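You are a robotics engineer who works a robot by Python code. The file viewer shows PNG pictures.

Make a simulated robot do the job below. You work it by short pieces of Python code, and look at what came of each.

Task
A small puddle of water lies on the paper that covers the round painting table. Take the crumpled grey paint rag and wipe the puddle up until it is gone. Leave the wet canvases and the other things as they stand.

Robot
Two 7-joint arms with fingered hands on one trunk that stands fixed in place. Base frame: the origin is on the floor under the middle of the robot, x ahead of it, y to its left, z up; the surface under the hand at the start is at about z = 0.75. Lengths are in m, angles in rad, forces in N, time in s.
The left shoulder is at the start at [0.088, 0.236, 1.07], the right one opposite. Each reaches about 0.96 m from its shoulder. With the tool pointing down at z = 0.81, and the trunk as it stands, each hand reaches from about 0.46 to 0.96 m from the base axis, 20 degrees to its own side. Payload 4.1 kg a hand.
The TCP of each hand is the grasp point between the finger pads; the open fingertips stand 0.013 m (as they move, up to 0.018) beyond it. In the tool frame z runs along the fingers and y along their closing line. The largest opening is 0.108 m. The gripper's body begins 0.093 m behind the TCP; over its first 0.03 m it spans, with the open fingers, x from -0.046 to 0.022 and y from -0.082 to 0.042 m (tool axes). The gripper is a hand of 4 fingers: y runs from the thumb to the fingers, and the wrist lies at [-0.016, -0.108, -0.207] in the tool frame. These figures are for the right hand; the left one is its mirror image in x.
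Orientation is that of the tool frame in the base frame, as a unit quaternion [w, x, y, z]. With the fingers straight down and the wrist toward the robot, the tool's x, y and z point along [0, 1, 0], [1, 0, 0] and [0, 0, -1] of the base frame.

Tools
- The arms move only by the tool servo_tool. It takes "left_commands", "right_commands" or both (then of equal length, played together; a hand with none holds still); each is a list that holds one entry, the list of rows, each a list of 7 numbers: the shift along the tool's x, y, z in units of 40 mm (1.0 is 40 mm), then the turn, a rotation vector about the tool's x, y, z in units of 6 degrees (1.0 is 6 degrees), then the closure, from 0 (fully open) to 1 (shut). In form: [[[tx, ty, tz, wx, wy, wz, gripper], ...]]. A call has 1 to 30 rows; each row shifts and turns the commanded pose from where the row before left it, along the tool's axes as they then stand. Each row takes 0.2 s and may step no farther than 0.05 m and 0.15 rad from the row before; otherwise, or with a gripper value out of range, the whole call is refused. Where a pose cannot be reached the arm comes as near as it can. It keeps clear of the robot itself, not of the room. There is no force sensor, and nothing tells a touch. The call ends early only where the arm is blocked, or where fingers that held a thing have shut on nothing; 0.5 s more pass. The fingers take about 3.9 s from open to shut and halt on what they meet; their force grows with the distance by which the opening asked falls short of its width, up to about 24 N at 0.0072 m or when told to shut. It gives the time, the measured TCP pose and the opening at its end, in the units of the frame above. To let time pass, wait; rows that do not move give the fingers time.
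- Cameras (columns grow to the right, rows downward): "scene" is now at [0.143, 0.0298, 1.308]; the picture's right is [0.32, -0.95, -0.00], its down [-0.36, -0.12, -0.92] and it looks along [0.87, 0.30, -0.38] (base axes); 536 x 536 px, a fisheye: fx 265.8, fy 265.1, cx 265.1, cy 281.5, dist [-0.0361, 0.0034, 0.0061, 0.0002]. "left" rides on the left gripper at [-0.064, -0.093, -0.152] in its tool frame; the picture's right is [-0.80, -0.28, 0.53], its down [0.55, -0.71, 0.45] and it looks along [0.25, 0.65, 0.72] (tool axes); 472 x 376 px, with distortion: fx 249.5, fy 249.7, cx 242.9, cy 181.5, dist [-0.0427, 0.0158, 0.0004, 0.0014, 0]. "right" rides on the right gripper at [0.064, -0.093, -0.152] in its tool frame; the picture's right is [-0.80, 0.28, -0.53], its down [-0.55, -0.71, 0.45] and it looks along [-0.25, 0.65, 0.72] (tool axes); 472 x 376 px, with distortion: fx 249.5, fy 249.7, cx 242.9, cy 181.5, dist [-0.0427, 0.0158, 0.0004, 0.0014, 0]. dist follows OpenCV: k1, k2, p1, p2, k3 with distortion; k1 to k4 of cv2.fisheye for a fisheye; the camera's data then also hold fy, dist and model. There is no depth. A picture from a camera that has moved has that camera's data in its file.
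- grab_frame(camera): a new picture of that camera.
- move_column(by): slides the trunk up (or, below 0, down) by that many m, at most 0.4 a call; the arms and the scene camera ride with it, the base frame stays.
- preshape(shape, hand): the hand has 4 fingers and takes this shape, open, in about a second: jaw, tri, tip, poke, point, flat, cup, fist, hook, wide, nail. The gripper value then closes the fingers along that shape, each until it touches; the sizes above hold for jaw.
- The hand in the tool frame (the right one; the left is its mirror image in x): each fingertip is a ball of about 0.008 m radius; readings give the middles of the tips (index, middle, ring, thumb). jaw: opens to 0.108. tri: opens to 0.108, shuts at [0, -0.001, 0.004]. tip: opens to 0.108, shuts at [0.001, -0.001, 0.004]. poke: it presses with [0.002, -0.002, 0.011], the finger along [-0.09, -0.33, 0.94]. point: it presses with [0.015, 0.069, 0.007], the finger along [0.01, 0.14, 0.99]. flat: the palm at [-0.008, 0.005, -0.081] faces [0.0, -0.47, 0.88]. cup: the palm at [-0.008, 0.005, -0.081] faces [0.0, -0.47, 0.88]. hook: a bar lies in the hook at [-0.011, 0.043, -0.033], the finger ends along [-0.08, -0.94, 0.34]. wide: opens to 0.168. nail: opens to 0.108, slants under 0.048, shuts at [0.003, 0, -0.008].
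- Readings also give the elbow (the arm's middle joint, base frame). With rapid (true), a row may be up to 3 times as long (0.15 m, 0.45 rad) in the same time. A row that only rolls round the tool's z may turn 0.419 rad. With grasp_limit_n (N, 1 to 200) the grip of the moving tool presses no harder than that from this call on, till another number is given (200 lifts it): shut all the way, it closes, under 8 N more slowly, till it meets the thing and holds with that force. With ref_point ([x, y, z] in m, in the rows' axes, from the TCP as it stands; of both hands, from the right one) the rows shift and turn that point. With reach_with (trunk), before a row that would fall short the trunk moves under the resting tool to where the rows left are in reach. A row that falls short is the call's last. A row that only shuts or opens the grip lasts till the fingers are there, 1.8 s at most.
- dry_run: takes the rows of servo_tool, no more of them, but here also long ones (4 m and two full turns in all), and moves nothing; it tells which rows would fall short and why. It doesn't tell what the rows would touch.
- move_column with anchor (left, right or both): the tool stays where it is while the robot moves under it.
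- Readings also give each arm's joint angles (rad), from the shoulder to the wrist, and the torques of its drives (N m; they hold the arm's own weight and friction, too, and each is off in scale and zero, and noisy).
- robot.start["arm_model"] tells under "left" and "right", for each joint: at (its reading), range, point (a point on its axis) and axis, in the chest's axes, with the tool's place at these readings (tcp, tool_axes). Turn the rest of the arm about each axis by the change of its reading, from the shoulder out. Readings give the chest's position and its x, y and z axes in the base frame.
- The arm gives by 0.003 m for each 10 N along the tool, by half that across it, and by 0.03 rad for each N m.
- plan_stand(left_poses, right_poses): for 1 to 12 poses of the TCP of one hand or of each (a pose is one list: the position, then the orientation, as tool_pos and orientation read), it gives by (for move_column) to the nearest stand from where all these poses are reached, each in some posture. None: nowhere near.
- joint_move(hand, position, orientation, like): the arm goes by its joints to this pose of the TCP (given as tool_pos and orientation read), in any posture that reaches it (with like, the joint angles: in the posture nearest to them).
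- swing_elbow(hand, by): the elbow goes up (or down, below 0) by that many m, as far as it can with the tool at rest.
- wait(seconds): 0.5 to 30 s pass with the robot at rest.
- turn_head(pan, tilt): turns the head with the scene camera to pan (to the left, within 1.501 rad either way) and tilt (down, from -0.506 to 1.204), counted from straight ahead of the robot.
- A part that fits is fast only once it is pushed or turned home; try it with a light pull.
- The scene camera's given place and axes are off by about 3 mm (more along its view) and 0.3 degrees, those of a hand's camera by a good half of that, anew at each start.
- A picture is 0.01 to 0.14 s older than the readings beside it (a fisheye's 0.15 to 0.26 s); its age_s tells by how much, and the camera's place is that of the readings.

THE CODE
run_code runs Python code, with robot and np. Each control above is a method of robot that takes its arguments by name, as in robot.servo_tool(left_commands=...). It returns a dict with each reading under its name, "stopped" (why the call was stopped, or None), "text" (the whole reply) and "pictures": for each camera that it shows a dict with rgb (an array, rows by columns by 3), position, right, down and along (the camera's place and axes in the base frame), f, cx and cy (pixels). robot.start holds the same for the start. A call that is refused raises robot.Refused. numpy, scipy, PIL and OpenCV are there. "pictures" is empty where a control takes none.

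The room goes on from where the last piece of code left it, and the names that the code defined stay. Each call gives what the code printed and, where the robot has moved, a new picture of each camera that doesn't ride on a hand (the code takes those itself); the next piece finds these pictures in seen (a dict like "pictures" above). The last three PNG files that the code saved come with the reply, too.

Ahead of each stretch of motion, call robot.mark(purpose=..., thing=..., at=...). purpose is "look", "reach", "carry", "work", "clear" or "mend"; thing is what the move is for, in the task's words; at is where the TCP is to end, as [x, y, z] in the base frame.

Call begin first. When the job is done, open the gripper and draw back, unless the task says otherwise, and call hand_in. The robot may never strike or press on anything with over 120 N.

Request:
begin()

```text
The code runs in /workdir/runs/start0.
time_s: 0.0
left_tool_pos: [0.6108, 0.2874, 1.0412]
left_orientation: [-0.001, 0.707, 0.707, -0.001]
left_finger_gap: 0.1074
left_shape: jaw
left_fingertips: [[-0.0096, 0.061, 0.0028], [0.0099, 0.0616, 0.0036], [0.0275, 0.0622, 0.0], [0.0068, -0.0613, 0.0015]]
left_joint angles: [1.009, 1.023, -0.326, 2.155, 1.115, -1.916, 0.969]
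left_joint torques: [14.59, 7.28, 12.95, 0.33, -1.5, 0.43, 0.26]
left_elbow: [0.3523, 0.5109, 1.0125]
right_tool_pos: [0.6099, -0.284, 0.9666]
right_orientation: [-0.001, 0.707, 0.707, -0.001]
right_finger_gap: 0.1081
right_shape: jaw
right_fingertips: [[0.0086, 0.0606, 0.0037], [-0.0102, 0.0622, 0.0039], [-0.0279, 0.0623, -0.0003], [-0.0075, -0.0609, 0.002]]
right_joint angles: [0.911, 1.147, -0.518, 2.229, 1.052, -1.665, 1.054]
right_joint torques: [18.37, 11.17, 8.76, 0.04, -1.3, 0.47, -0.01]
right_elbow: [0.3149, -0.5434, 1.0157]
trunk travel left (down, up): [-0.567, 0.373]
chest position: [0.0054, 0.0004, 1.0608]
chest axes: [[1.0, -0.0002, -0.004], [0.0002, 1.0, 0.0001], [0.004, -0.0001, 1.0]]
head pan, tilt: [0.33, 0.389]
at 0 s; pictures: scene
```

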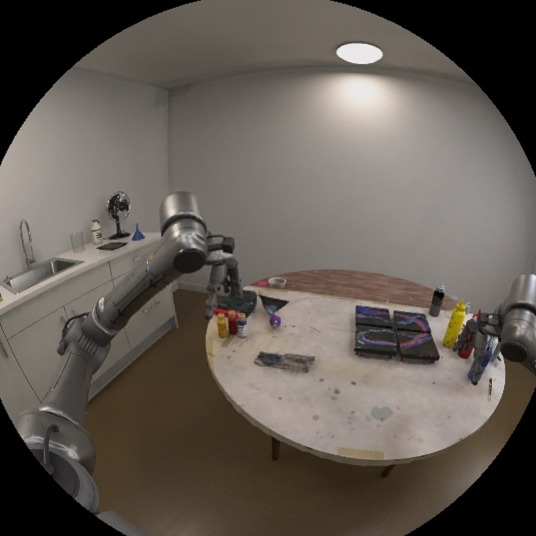

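```python
from PIL import Image
import cv2
print(robot.start.keys())
P={}
for c in ['scene','left','right']:
    r=robot.grab_frame(camera=c)
    p=r['pictures'][c]; P[c]=p
    print(c,{k:v for k,v in p.items() if k!='rgb'})
im=Image.fromarray(P['scene']['rgb']).crop((190,250,536,490)).resize((1384,960),Image.LANCZOS); im.save('a.png')
Image.fromarray(P['left']['rgb']).resize((1180,940),Image.LANCZOS).save('b.png')
Image.fromarray(P['right']['rgb']).resize((1180,940),Image.LANCZOS).save('c.png')
print(robot.start['arm_model'])
```

```text
dict_keys(['stopped', 'text', 'time_s', 'left_tool_pos', 'left_orientation', 'left_finger_gap', 'left_shape', 'left_fingertips', 'left_joint angles', 'left_joint torques', 'left_elbow', 'right_tool_pos', 'right_orientation', 'right_finger_gap', 'right_shape', 'right_fingertips', 'right_joint angles', 'right_joint torques', 'right_elbow', 'trunk travel left (down, up)', 'chest position', 'chest axes', 'head pan, tilt', 'pictures', 'arm_model'])
scene {'position': array([0.143 , 0.0298, 1.308 ]), 'right': array([ 0.323 , -0.9464, -0.0014]), 'down': array([-0.3621, -0.1222, -0.9241]), 'along': array([ 0.8744,  0.299 , -0.3821]), 'f': 265.8, 'cx': 265.1, 'cy': 281.5, 'fy': 265.1, 'dist': array([-0.0361,  0.0034,  0.0061,  0.0002]), 'model': 'fisheye', 'age_s': 0.183}
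left {'position': array([0.5182, 0.221 , 1.1917]), 'right': array([-0.2854, -0.7972, -0.532 ]), 'down': array([-0.7051,  0.5506, -0.4468]), 'along': array([ 0.6492,  0.2477, -0.7192]), 'f': 249.5, 'cx': 242.9, 'cy': 181.5, 'fy': 249.7, 'dist': array([-0.0427,  0.0158,  0.0004,  0.0014,  0.    ]), 'model': 'radial', 'age_s': 0.023}
right {'position': array([ 0.5171, -0.2214,  1.1194]), 'right': array([ 0.2838, -0.7973,  0.5328]), 'down': array([-0.7055, -0.5499, -0.4472]), 'along': array([ 0.6495, -0.249 , -0.7185]), 'f': 249.5, 'cx': 242.9, 'cy': 181.5, 'fy': 249.7, 'dist': array([-0.0427,  0.0158,  0.0004,  0.0014,  0.    ]), 'model': 'radial', 'age_s': 0.043}
{'left': {'at': [1.00828, 1.02241, -0.32707, 2.15531, 1.11457, -1.91602, 0.96813], 'range': [[-1.15192, 2.96706], [-0.40143, 2.56563], [-2.56563, 2.56563], [0.03491, 2.51327], [-2.86234, 2.86234], [-2.00713, 2.00713], [-3.00197, 3.00197]], 'point': [[0.0658, 0.1657, 0.0006], [0.0841, 0.2363, 0.0103], [0.1571, 0.3225, -0.0109], [0.3489, 0.5098, -0.0417], [0.4006, 0.4401, 0.0263], [0.4923, 0.303, 0.1919], [0.5257, 0.303, 0.1482]], 'axis': [[0.0012, -0.9554, -0.2954], [0.5301, -0.2499, 0.8103], [-0.6354, -0.7499, 0.1844], [0.3614, -0.4998, -0.7871], [-0.2185, 0.7753, -0.5926], [-0.6544, -0.5669, -0.5004], [-0.6073, -0.0002, 0.7945]], 'slides': [False, False, False, False, False, False, False], 'tcp': [0.6019, 0.2868, -0.0143], 'tool_axes': [[-0.0002, 1.0, 0.0001], [1.0, 0.0002, 0.0068], [0.0068, 0.0001, -1.0]]}, 'right': {'at': [0.91141, 1.14686, -0.51836, 2.22809, 1.05208, -1.66592, 1.05435], 'range': [[-1.15192, 2.96706], [-0.40143, 2.56563], [-2.56563, 2.56563], [0.03491, 2.51327], [-2.86234, 2.86234], [-2.00713, 2.00713], [-3.00197, 3.00197]], 'point': [[0.0658, -0.1656, 0.0006], [0.0829, -0.2367, 0.0087], [0.1431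, -0.3327, -0.0101], [0.3096, -0.5425, -0.0432], [0.3737, -0.4632, -0.0012], [0.4933, -0.3008, 0.117], [0.5267, -0.3009, 0.0733]], 'axis': [[-0.0012, -0.9553, 0.2956], [-0.6096, -0.2336, -0.7575], [0.5242, -0.8356, -0.1641], [-0.2146, -0.3161, 0.9241], [0.3321, 0.8662, 0.3734], [0.6913, -0.4929, 0.5284], [0.6073, 0.0, -0.7945]], 'slides': [False, False, False, False, False, False, False], 'tcp': [0.6029, -0.2847, -0.0892], 'tool_axes': [[-0.0008, 1.0, -0.0006], [1.0, 0.0008, 0.0068], [0.0068, -0.0006, -1.0]]}}
at 0 s; pictures: a.png, b.png, c.png
```

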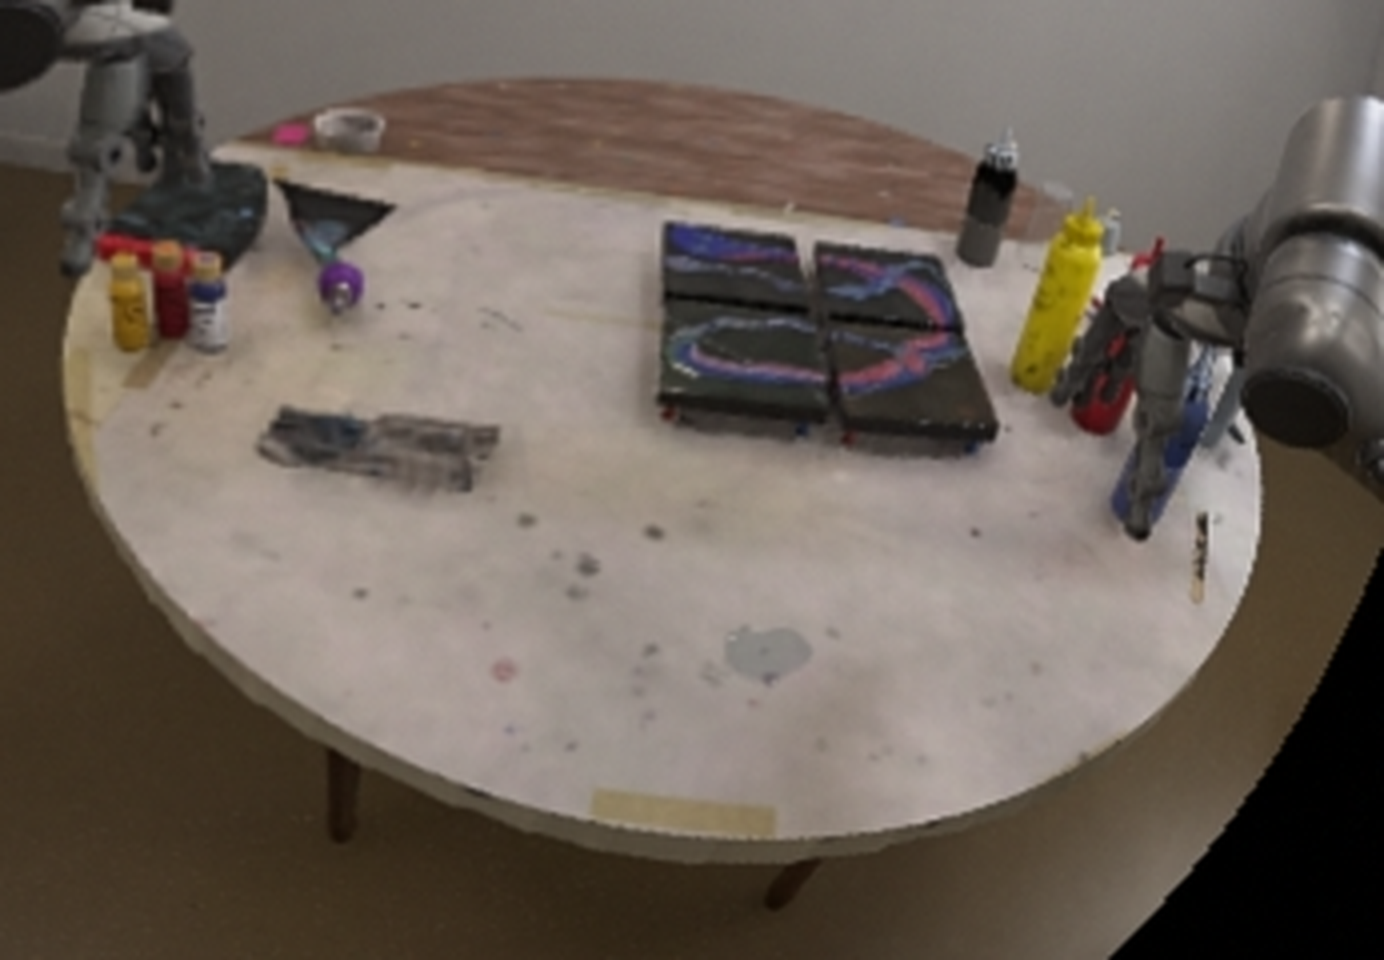

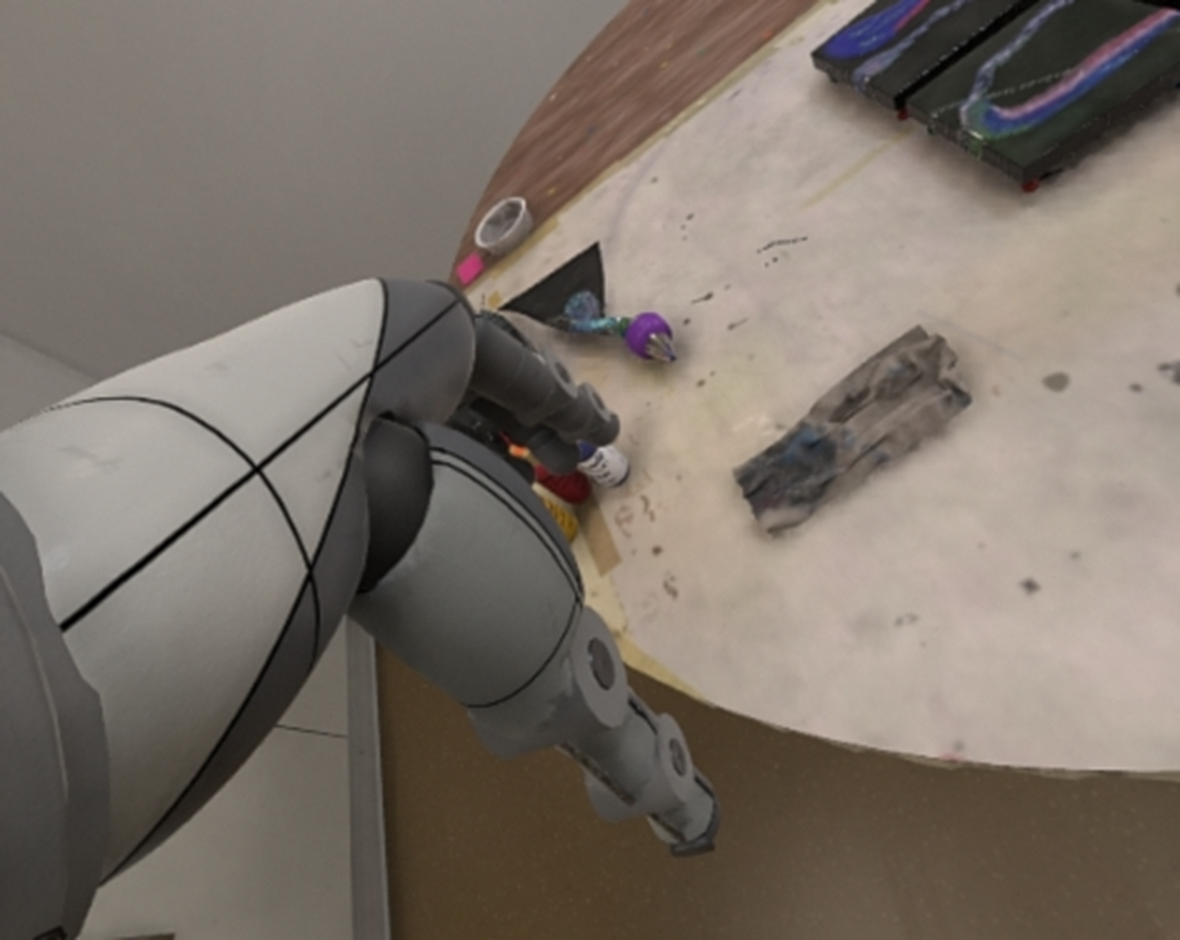

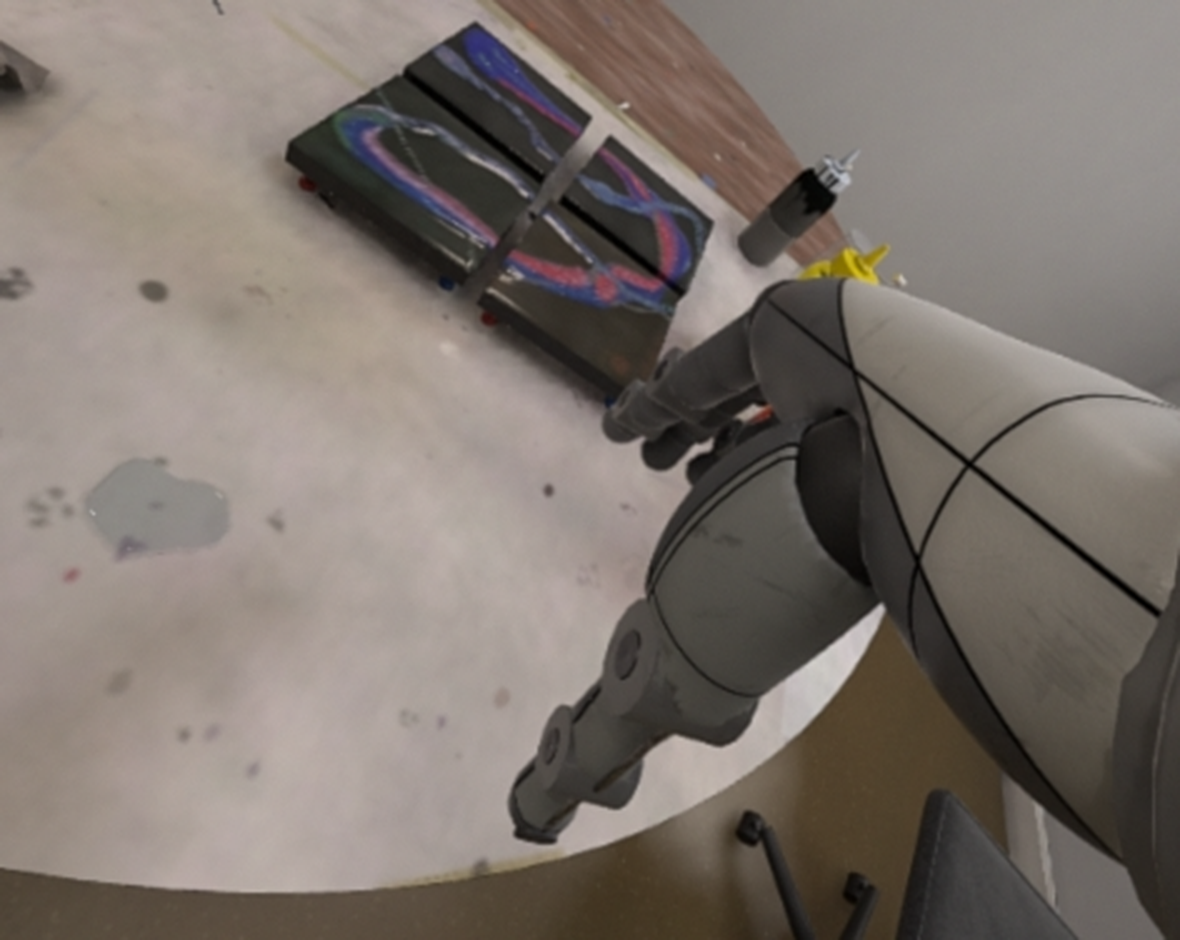

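```python
from scipy.spatial.transform import Rotation as Rot
from PIL import ImageDraw
def proj(p,X):
    X=np.atleast_2d(np.asarray(X,float)); d=X-p['position']
    x=d@p['right']; y=d@p['down']; z=d@p['along']
    D=p['dist']
    if p['model']=='fisheye':
        r=np.hypot(x,y); th=np.arctan2(r,z)
        td=th*(1+D[0]*th**2+D[1]*th**4+D[2]*th**6+D[3]*th**8)
        u=x/np.maximum(r,1e-9)*td; v=y/np.maximum(r,1e-9)*td
    else:
        z=np.where(z>0.01,z,np.nan)
        a=x/z;b=y/z;r2=a*a+b*b
        k=1+D[0]*r2+D[1]*r2**2+D[4]*r2**3
        u=a*k+2*D[2]*a*b+D[3]*(r2+2*a*a); v=b*k+D[2]*(r2+2*b*b)+2*D[3]*a*b
    return np.stack([p['f']*u+p['cx'],p['fy']*v+p['cy']],-1)
def ray(p,uv):
    K=np.array([[p['f'],0,p['cx']],[0,p['fy'],p['cy']],[0,0,1]])
    pt=np.array([[uv]],float)
    if p['model']=='fisheye': n=cv2.fisheye.undistortPoints(pt,K,np.array(p['dist'],float))[0,0]
    else: n=cv2.undistortPoints(pt,K,np.array(p['dist'],float))[0,0]
    d=n[0]*p['right']+n[1]*p['down']+p['along']; return d/np.linalg.norm(d)
def onz(p,uv,z):
    d=ray(p,uv); return p['position']+d*(z-p['position'][2])/d[2]
def tri(*obs):
    A=np.zeros((3,3));b=np.zeros(3)
    for p,uv in obs:
        d=ray(p,uv);M=np.eye(3)-np.outer(d,d);A+=M;b+=M@p['position']
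    X=np.linalg.solve(A,b)
    return X,[float(np.linalg.norm(proj(p,X)[0]-uv).round(2)) for p,uv in obs]
def top(p,z,x0,x1,y0,y1,res=0.0005,grid=0.05):
    xs=np.arange(x1,x0,-res); ys=np.arange(y1,y0,-res)
    XX,YY=np.meshgrid(xs,ys,indexing='ij')
    uv=proj(p,np.stack([XX.ravel(),YY.ravel(),np.full(XX.size,z)],-1))
    uv=np.nan_to_num(uv,nan=-99).reshape(XX.shape+(2,)).astype(np.float32)
    im=cv2.remap(p['rgb'],uv[...,0],uv[...,1],cv2.INTER_CUBIC)
    if not grid: return im
    I=Image.fromarray(im);d=ImageDraw.Draw(I)
    for x in np.arange(np.ceil(x0/grid)*grid,x1,grid):
        for y in np.arange(np.ceil(y0/grid)*grid,y1,grid):
            r=(x1-x)/res;c=(y1-y)/res
            d.line([c-4,r,c+4,r],fill=(255,0,0));d.line([c,r-4,c,r+4],fill=(255,0,0))
        d.text((2,(x1-x)/res),'%.2f'%x,fill=(0,0,255))
    for y in np.arange(np.ceil(y0/grid)*grid,y1,grid): d.text(((y1-y)/res,2),'%.2f'%y,fill=(0,0,255))
    return np.array(I)
S=lambda u,v:np.array([190+(u+.5)/4-.5,250+(v+.5)/4-.5])
H=lambda u,v:np.array([(u+.5)/2.5-.5,(v+.5)/2.5-.5])
print(tri((P['scene'],S(526,520)),(P['left'],H(1056,381))))
print(tri((P['scene'],S(360,594)),(P['left'],H(1030,586))))
print(tri((P['scene'],S(654,532)),(P['right'],H(153,290))))
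print(tri((P['scene'],S(975,533)),(P['right'],H(548,490))))
print(tri((P['scene'],S(753,703)),(P['right'],H(71,575))))
print('rag corners')
for s,l in [((500,427),(920,325)),((471,490),(971,401)),((281,407),(733,472)),((259,455),(770,536))]:
    print(tri((P['scene'],S(*s)),(P['left'],H(*l))))
for n,c in zip('abc',['scene','left','right']):
    Image.fromarray(top(P[c],0.75,0.4,0.95,-0.3,0.45,0.0006)).save(n+'.png')
```

```text
(array([0.73483913, 0.05625327, 0.75654698]), [0.17, 0.31])
(array([0.6299396 , 0.15411522, 0.75431337]), [0.24, 0.44])
(array([ 0.74569944, -0.04095402,  0.75487927]), [0.37, 0.78])
(array([ 0.78337985, -0.31605133,  0.75370393]), [0.46, 0.89])
(array([ 0.5906803 , -0.12208801,  0.75250446]), [0.27, 0.68])
rag corners
(array([0.825421  , 0.09409977, 0.77028239]), [0.19, 0.31])
(array([0.75484774, 0.10352233, 0.75875642]), [0.07, 0.14])
(array([0.81142309, 0.27550467, 0.76031877]), [0.52, 0.85])
(array([0.74751346, 0.27361721, 0.75718828]), [0.23, 0.38])
at 0 s; pictures: a.png, b.png, c.png
```

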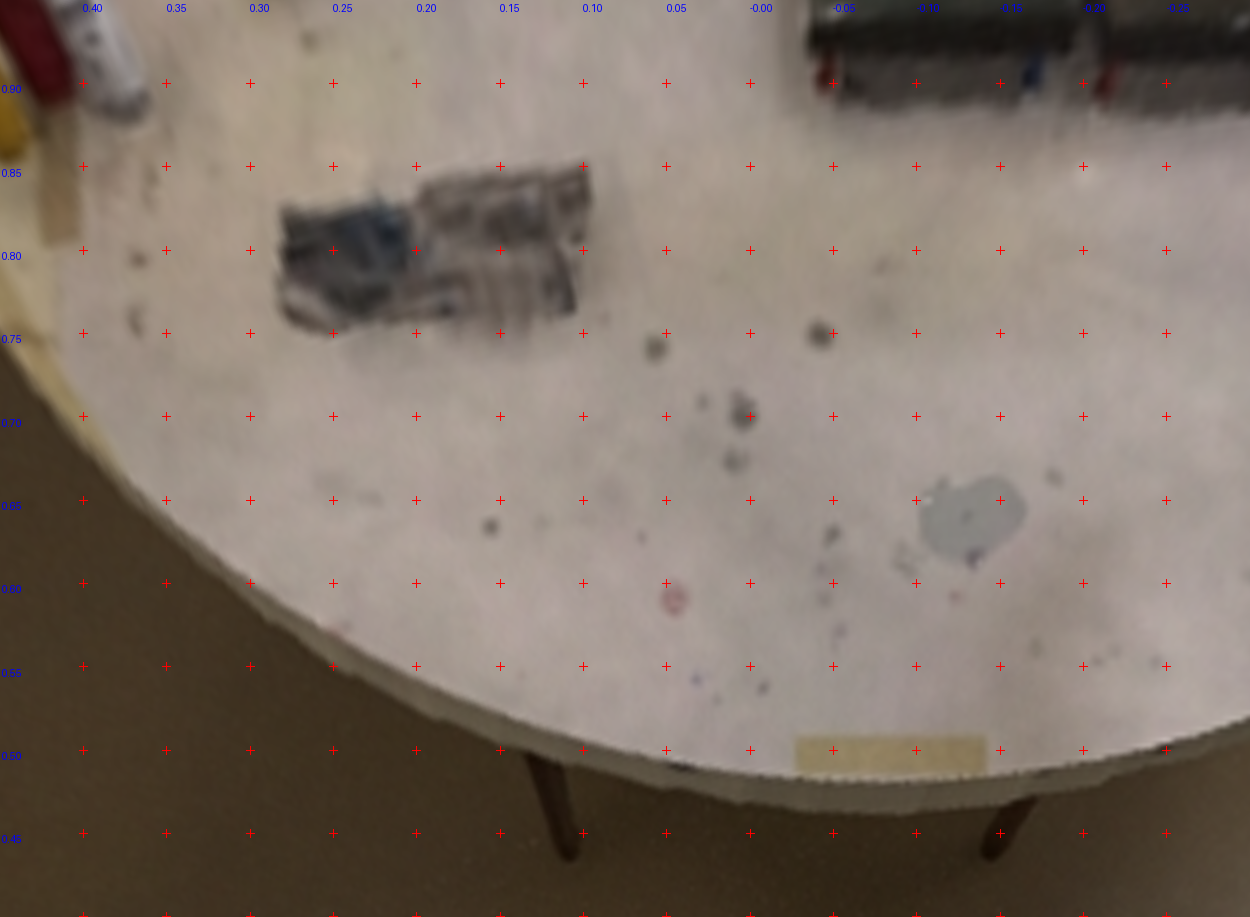

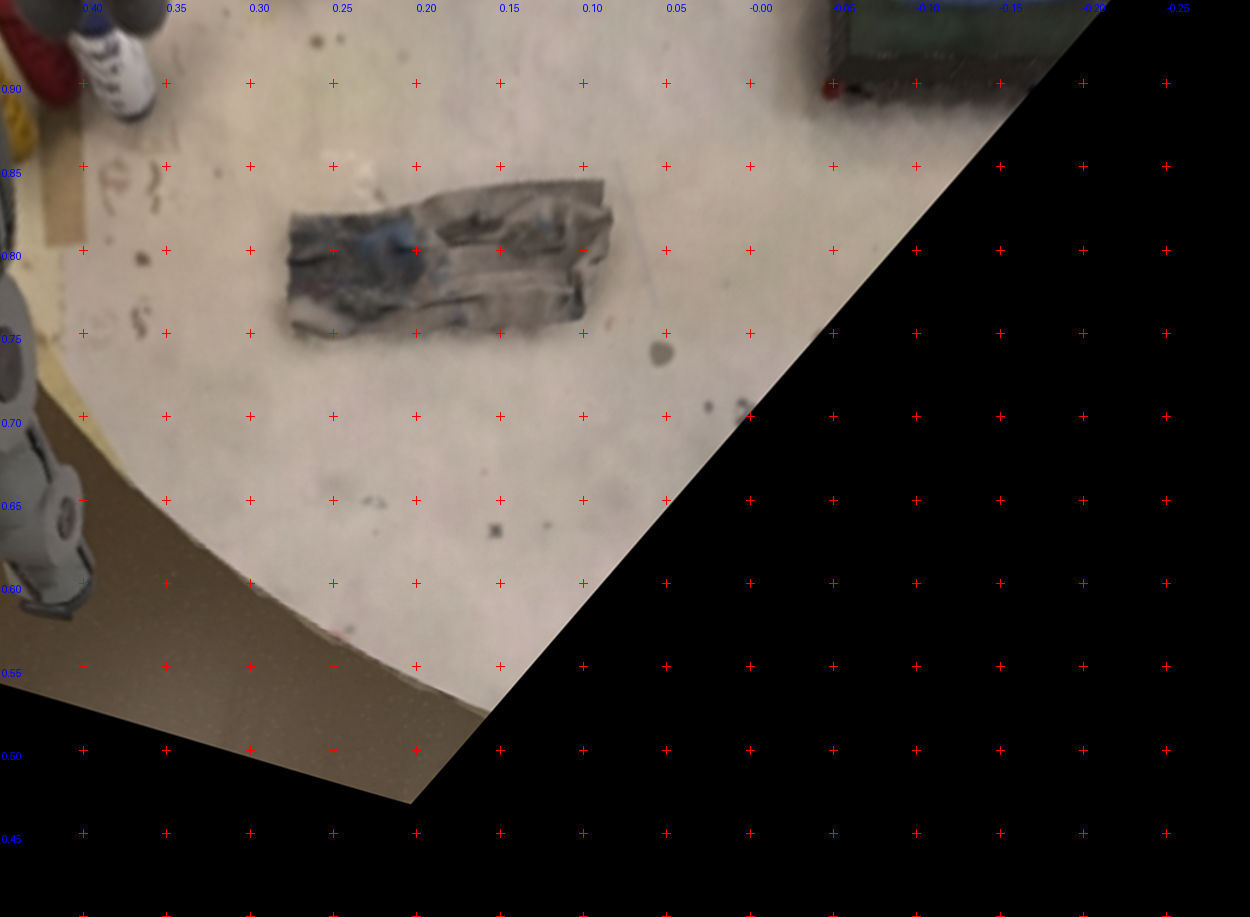

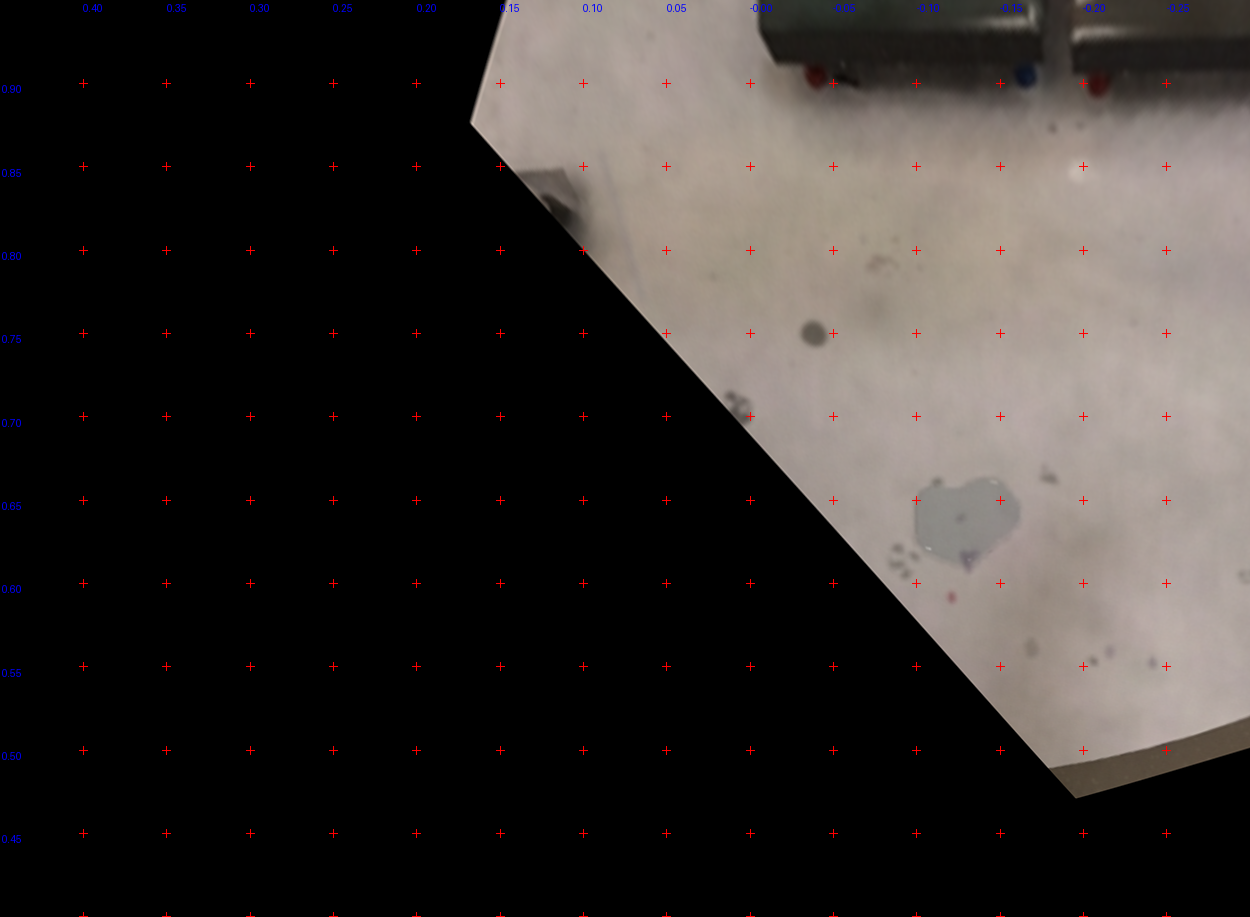

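```python
def avg(c,n=6):
    ps=[robot.grab_frame(camera=c)['pictures'][c] for _ in range(n)]
    p=dict(ps[-1]); p['rgb']=np.mean([q['rgb'].astype(float) for q in ps],0).round().astype(np.uint8); return p
P0={c:avg(c) for c in ['scene','left','right']}
def zoom(p,box,k,name,gamma=1.0):
    a=(255*(p['rgb']/255.)**gamma).astype(np.uint8)
    Image.fromarray(a).crop(box).resize((int((box[2]-box[0])*k),int((box[3]-box[1])*k)),Image.BICUBIC).save(name)
zoom(P0['left'],(280,115,405,230),9,'a.png',0.8)
zoom(P0['scene'],(245,335,325,390),14,'b.png',0.8)
zoom(P0['right'],(0,0,60,60),12,'c.png',0.8)
def q2R(q): return Rot.from_quat([q[1],q[2],q[3],q[0]])
def R2q(R): q=R.as_quat(); return [q[3],q[0],q[1],q[2]]
R0=Rot.from_matrix(np.array([[0,1,0],[1,0,0],[0,0,-1.]]).T)
def Ry(yaw,pitch=0): return Rot.from_euler('z',yaw,degrees=True)*Rot.from_euler('y',pitch,degrees=True)*R0
def rows_from(p0,Ra,poses):
    rows=[];p=np.array(p0,float);R=Ra
    for (q,Q,g) in poses:
        t=R.inv().apply(np.array(q)-p)/0.04; w=np.degrees((R.inv()*Q).as_rotvec())/6
        rows.append([*map(float,t),*map(float,w),float(g)]);p=np.array(q,float);R=Q
    return rows
st=robot.start
p0=np.array(st['left_tool_pos']);Ra=q2R(st['left_orientation'])
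for yaw in [0,-20,-40]:
    rows=rows_from(p0,Ra,[([0.787,0.18,0.86],Ry(3),0),([0.787,0.18,0.765],Ry(3),0),([0.787,0.18,0.83],Ry(3),0),([0.64,-0.05,0.77],Ry(yaw),0),([0.64,-0.2,0.77],Ry(yaw),0),([0.60,-0.2,0.77],Ry(yaw),0)])
    print(yaw,robot.dry_run(left_commands=[rows])['text'])
```

```text
0 every row is in reach
left fingertips at the last pose, as now bent (base frame): [[0.66, -0.21, 0.766], [0.661, -0.191, 0.766], [0.661, -0.173, 0.77], [0.538, -0.194, 0.768]]
-20 every row is in reach
left fingertips at the last pose, as now bent (base frame): [[0.653, -0.23, 0.766], [0.661, -0.212, 0.766], [0.667, -0.196, 0.77], [0.544, -0.173, 0.768]]
-40 every row is in reach
left fingertips at the last pose, as now bent (base frame): [[0.64, -0.247, 0.766], [0.653, -0.233, 0.766], [0.665, -0.219, 0.77], [0.557, -0.156, 0.768]]
at 0 s; pictures: scene, a.png, b.png, c.png
```

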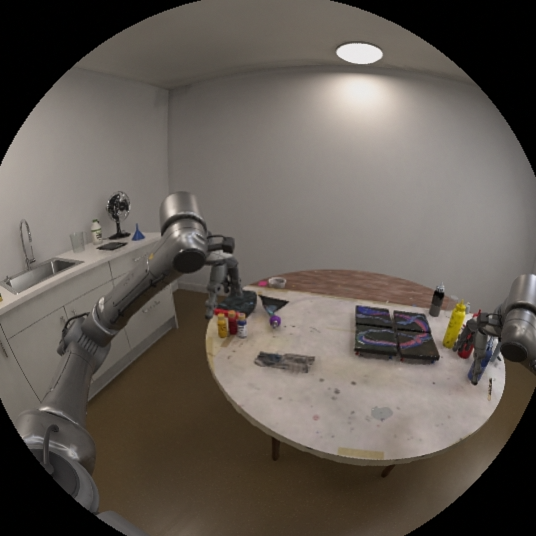

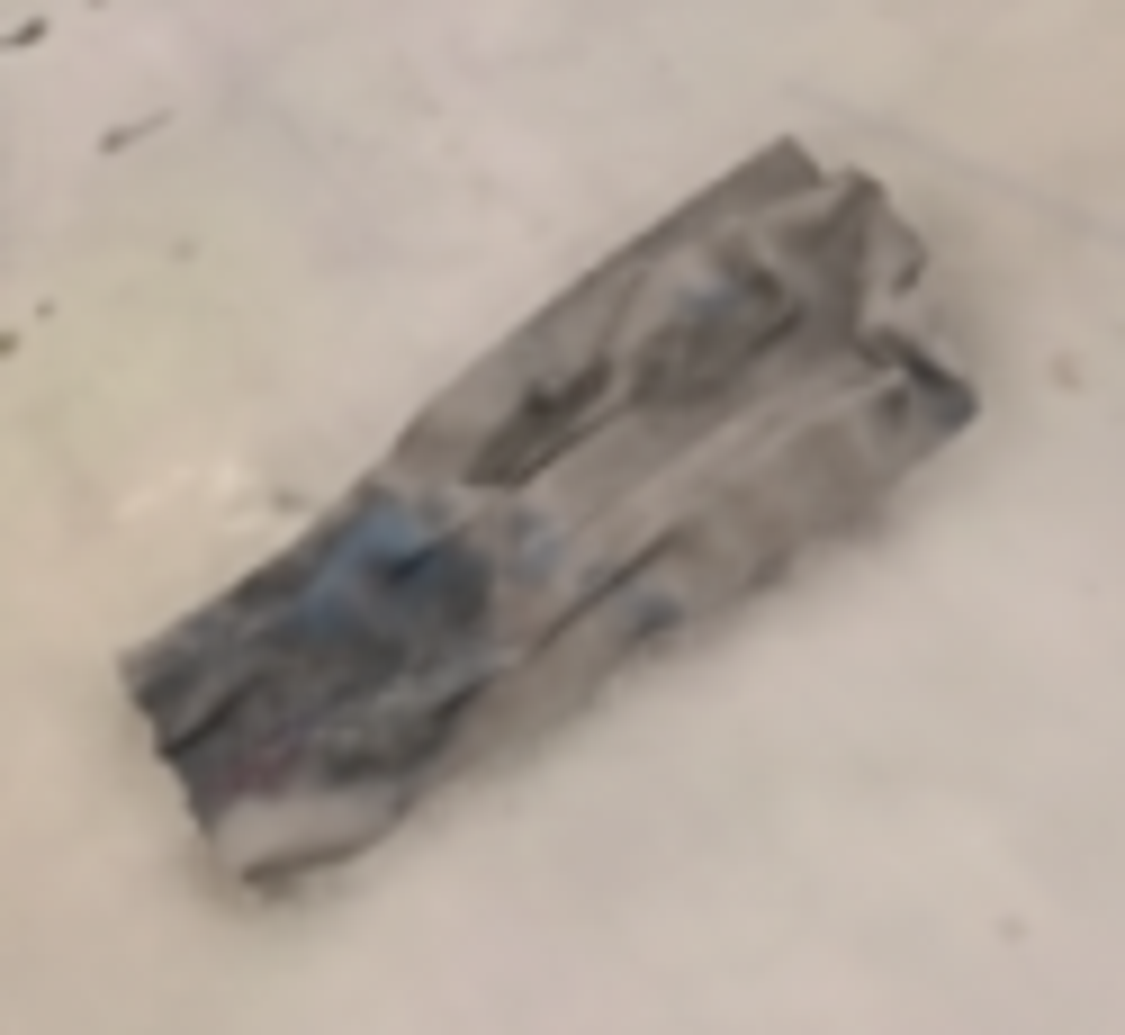

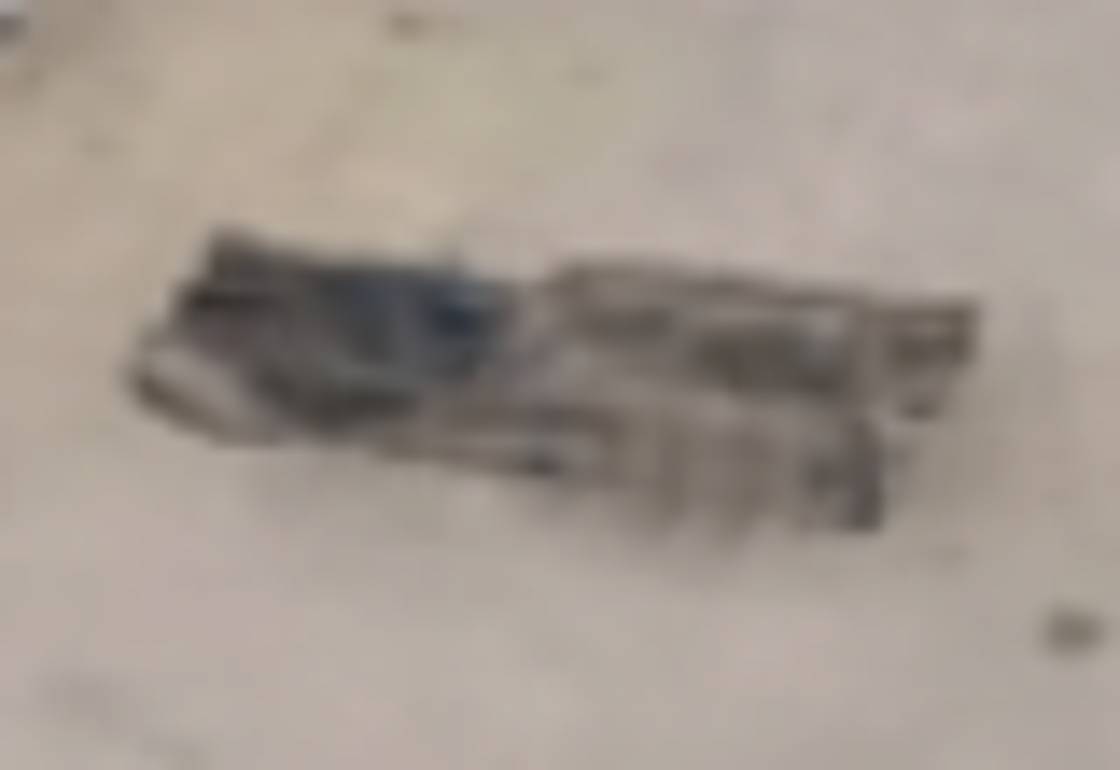

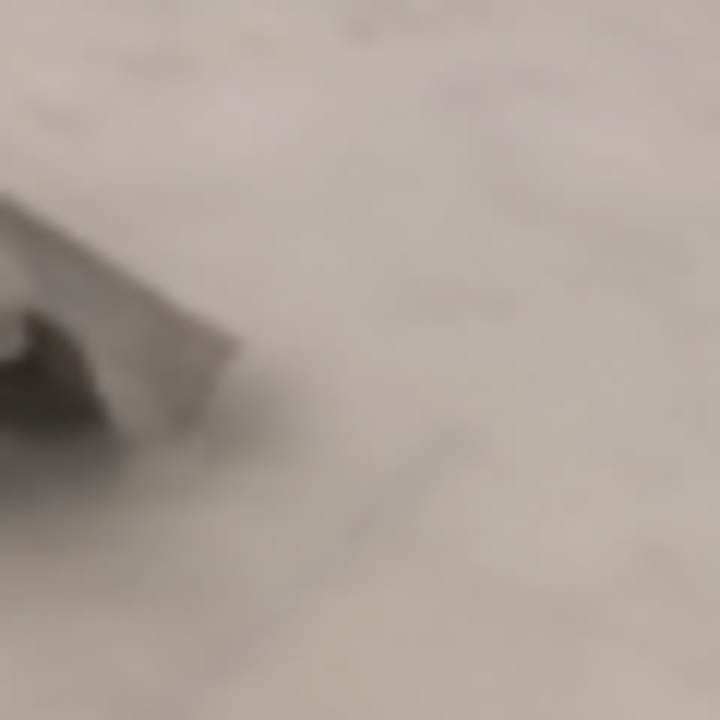

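```python
from scipy.spatial.transform import Slerp
from scipy.interpolate import CubicSpline, PchipInterpolator
cmd={'p':np.array(st['left_tool_pos']),'R':q2R(st['left_orientation'])}
def ease(n):
    t=np.arange(1,n+1)/n; return 0.5*t+0.5*(3*t**2-2*t**3)
def path(pts,Q,g,n):
    pts=np.array([cmd['p']]+[list(p) for p in pts],float)
    s=np.r_[0,np.cumsum(np.linalg.norm(np.diff(pts,axis=0),axis=1))]; s/=s[-1]
    f=PchipInterpolator(s,pts); sl=Slerp([0,1],Rot.concatenate([cmd['R'],Q]))
    gs=g if hasattr(g,'__len__') else [g]*n
    return [(f(t),sl(min(t,1)),gg) for t,gg in zip(ease(n),gs)]
def go(poses,**kw):
    global last
    rows=rows_from(cmd['p'],cmd['R'],poses)
    last=robot.servo_tool(left_commands=[rows],**kw)
    cmd['p']=np.array(poses[-1][0],float);cmd['R']=poses[-1][1]
    print('stopped',last['stopped'],'cmd',cmd['p'].round(4))
    for k in ['time_s','left_tool_pos','left_orientation','left_finger_gap','left_fingertips','left_joint angles','left_joint torques','left_elbow','chest position']: print(' ',k,last.get(k))
    return last
robot.mark(purpose='reach',thing='crumpled grey paint rag',at=[0.787,0.178,0.765])
r=go(path([[0.74,0.205,0.92],[0.787,0.178,0.83]],Ry(2),0,12))
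P1={c:avg(c) for c in ['scene','left','right']}
zoom(P1['left'],(0,0,472,376),2.5,'a.png',0.9)
Image.fromarray(top(P1['left'],0.753,0.65,0.92,0.0,0.35,0.0003)).save('b.png')
```

```text
stopped None cmd [0.787 0.178 0.83 ]
  time_s 3.5
  left_tool_pos [0.7846, 0.1792, 0.8298]
  left_orientation [0.001, 0.694, 0.72, 0.002]
  left_finger_gap 0.1078
  left_fingertips [[-0.0096, 0.061, 0.0028], [0.0099, 0.0616, 0.0036], [0.0275, 0.0622, 0.0], [0.0068, -0.0613, 0.0015]]
  left_joint angles [1.028, 0.66, -0.812, 1.566, 0.658, -1.421, 0.944]
  left_joint torques [17.83, 6.29, 14.59, 4.36, -1.6, 0.44, 0.33]
  left_elbow [0.4125, 0.3949, 0.9387]
  chest position [0.0037, -0.0018, 1.0602]
at 4 s; pictures: scene, a.png, b.png
```

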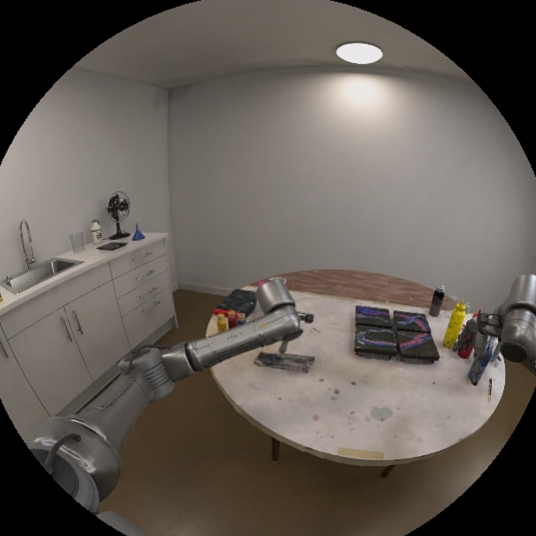

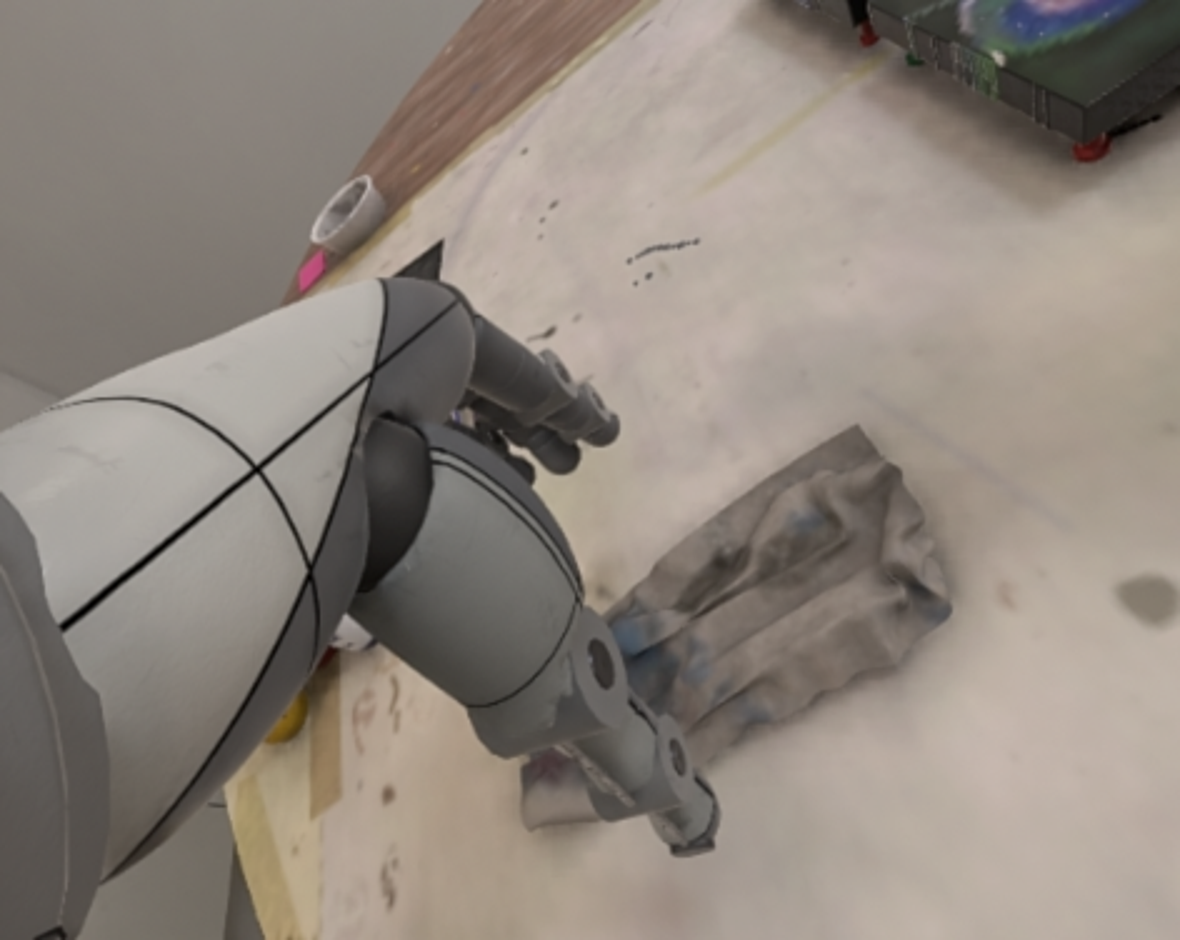

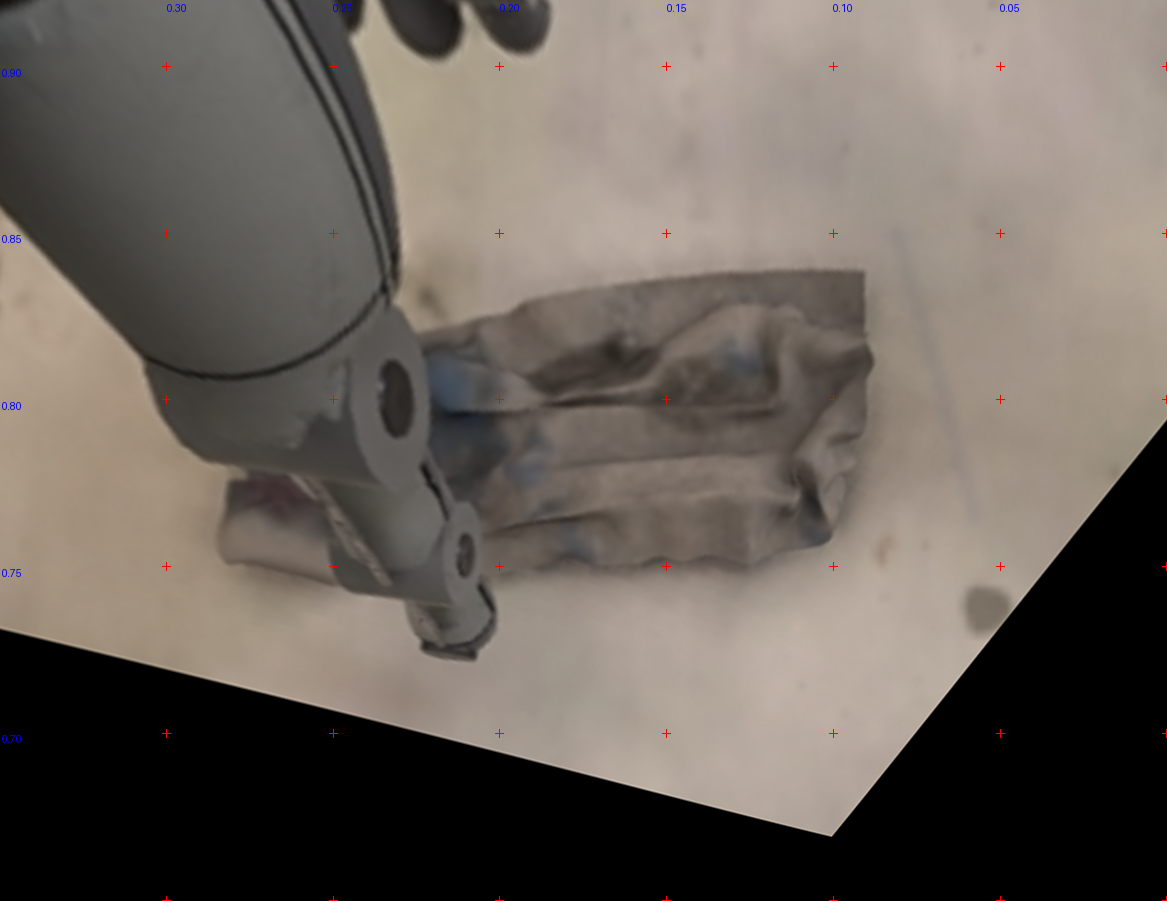

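```python
def gray(im): 
    g=im.astype(np.float32).mean(2); return g
def match(pa,pb,x,y,z=0.752,h=0.015,s=0.012,res=0.0004):
    A=gray(top(pa,z,x-h,x+h,y-h,y+h,res,0));B=gray(top(pb,z,x-h-s,x+h+s,y-h-s,y+h+s,res,0))
    m=cv2.matchTemplate(B,A,cv2.TM_CCOEFF_NORMED);_,v,_,l=cv2.minMaxLoc(m)
    xb=x+s-l[1]*res;yb=y+s-l[0]*res
    X,e=tri((pa,proj(pa,[x,y,z])[0]),(pb,proj(pb,[xb,yb,z])[0]))
    return X.round(4),e,round(v,2)
for uv in [(1148,598),(1007,594),(388,794),(390,880),(660,250),(545,332),(395,700),(550,210)]:
    X=onz(P1['left'],H(*uv),0.752)
    print(uv,match(P1['left'],P0['left'],X[0],X[1]),match(P1['left'],P0['scene'],X[0],X[1]))
print('rag')
for x,y in [(0.812,0.128),(0.812,0.165),(0.785,0.19),(0.757,0.178),(0.762,0.107),(0.835,0.095),(0.8,0.205),(0.795,0.12),(0.77,0.19)]:
    print((x,y),match(P1['left'],P0['left'],x,y,0.753,h=0.01),match(P1['left'],P0['scene'],x,y,0.753,h=0.012,s=0.018))
print(tri((P1['left'],H(857,425)),(P0['right'],np.array([243/12-.5,343/12-.5]))))
print(tri((P1['left'],H(1088,108)),(P0['right'],H(288,144))))
print(match(P0['left'],P0['right'],0.707,0.004,h=0.004,s=0.005))
Image.fromarray(np.hstack([top(p,0.75,0.68,1.1,-0.08,0.16,0.0005) for p in [P0['left'],P1['left'],P1['right']]])).save('a.png')
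```

```text
(1148, 598) (array([0.7365, 0.0637, 0.7673]), [10.82, 4.22], 0.76) (array([0.7334, 0.0616, 0.7672]), [6.05, 1.33], 0.79)
(1007, 594) (array([0.7556, 0.0843, 0.752 ]), [0.04, 0.01], 0.96) (array([0.7524, 0.0904, 0.7566]), [7.58, 1.9], 0.92)
(388, 794) (array([0.7939, 0.3644, 0.7504]), [0.6, 0.31], 0.98) (array([0.7943, 0.3663, 0.7494]), [0.81, 0.28], 0.89)
(390, 880) (array([0.7575, 0.3649, 0.7503]), [0.59, 0.28], 0.95) (array([0.7578, 0.367 , 0.7497]), [1.2, 0.4], 0.86)
(660, 250) (array([1.016 , 0.1222, 0.7518]), [0.21, 0.14], 0.94) (array([0.9959, 0.1219, 0.7653]), [0.32, 0.12], 0.71)
(545, 332) (array([1.0195, 0.2108, 0.7512]), [0.31, 0.19], 0.82) (array([1.0412, 0.2183, 0.7366]), [0.7, 0.29], 0.67)
(395, 700) (array([0.8378, 0.3567, 0.7505]), [0.46, 0.24], 0.68) (array([0.8393, 0.36  , 0.7484]), [0.77, 0.28], 0.55)
(550, 210) (array([1.1427, 0.1766, 0.7514]), [0.26, 0.18], 0.98) (array([1.1785, 0.1838, 0.7327]), [0.79, 0.36], 0.59)
rag
(0.812, 0.128) (array([0.8051, 0.127 , 0.7662]), [0.03, 0.02], 0.99) (array([0.8021, 0.1347, 0.7688]), [8.97, 2.54], 0.88)
(0.812, 0.165) (array([0.811 , 0.1645, 0.7557]), [0.38, 0.17], 0.9) (array([0.8091, 0.1667, 0.7591]), [3.08, 0.94], 0.77)
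(0.785, 0.19) (array([0.7803, 0.1857, 0.7658]), [0.5, 0.22], 0.94) (array([0.7811, 0.1927, 0.7659]), [7.35, 2.15], 0.82)
(0.757, 0.178) (array([0.7552, 0.1758, 0.7617]), [0.85, 0.37], 0.72) (array([0.7569, 0.1862, 0.7557]), [9.61, 2.75], 0.63)
(0.762, 0.107) (array([0.7598, 0.107 , 0.7601]), [0.19, 0.11], 0.92) (array([0.7607, 0.1082, 0.7567]), [1.41, 0.37], 0.87)
(0.835, 0.095) (array([0.8316, 0.0955, 0.7589]), [0.3, 0.13], 0.98) (array([0.8253, 0.0974, 0.7675]), [1.64, 0.47], 0.95)
(0.8, 0.205) (array([0.7949, 0.2003, 0.7649]), [0.53, 0.24], 0.94) (array([0.7946, 0.2017, 0.7658]), [1.94, 0.59], 0.83)
(0.795, 0.12) (array([0.7899, 0.1195, 0.7647]), [0.14, 0.04], 0.86) (array([0.7891, 0.1213, 0.7654]), [2.11, 0.58], 0.7)
(0.77, 0.19) (array([0.7658, 0.1854, 0.7669]), [0.61, 0.26], 0.91) (array([0.7647, 0.1857, 0.7695]), [1.6, 0.45], 0.79)
(array([0.82789708, 0.09230838, 0.77175339]), [1.73, 1.08])
(array([ 0.87860247, -0.03203089,  0.79284858]), [1.81, 0.94])
(array([0.7069, 0.0057, 0.7562]), [1.04, 1.21], 0.99)
at 4 s; pictures: a.png
```

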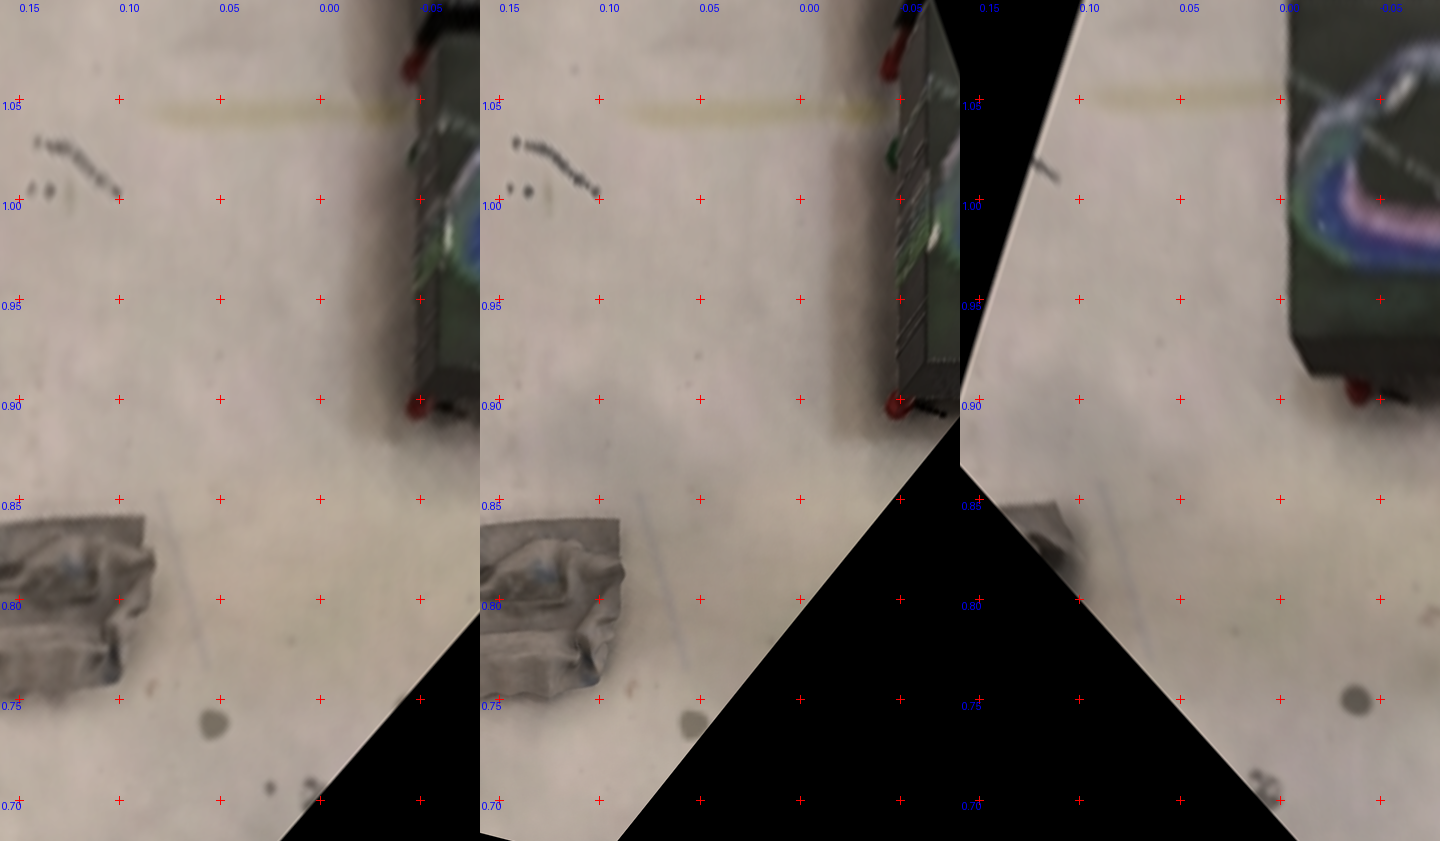

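```python
robot.mark(purpose='reach',thing='crumpled grey paint rag',at=[0.785,0.179,0.771])
n=11
r=go(path([[0.787,0.178,0.772]],Ry(2),[min(0.48,0.06*(i+1)) for i in range(n)],n))
P2={c:avg(c) for c in ['scene','left']}
zoom(P2['left'],(150,100,472,376),3.6,'a.png',0.9)
zoom(P2['scene'],(235,300,335,390),10,'b.png',0.8)
```

```text
stopped None cmd [0.787 0.178 0.772]
  time_s 6.1
  left_tool_pos [0.7862, 0.1758, 0.7739]
  left_orientation [0.0, 0.694, 0.72, 0.002]
  left_finger_gap 0.0559
  left_fingertips [[-0.0087, 0.0347, 0.0034], [0.0096, 0.0369, 0.0036], [0.0271, 0.0357, 0.0004], [0.0022, -0.0358, 0.0034]]
  left_joint angles [0.96, 0.621, -0.843, 1.511, 0.586, -1.332, 0.949]
  left_joint torques [17.36, 5.84, 14.34, 4.68, -1.78, 0.38, 0.37]
  left_elbow [0.405, 0.3903, 0.9107]
  chest position [0.0037, -0.0018, 1.0602]
at 6 s; pictures: scene, a.png, b.png
```

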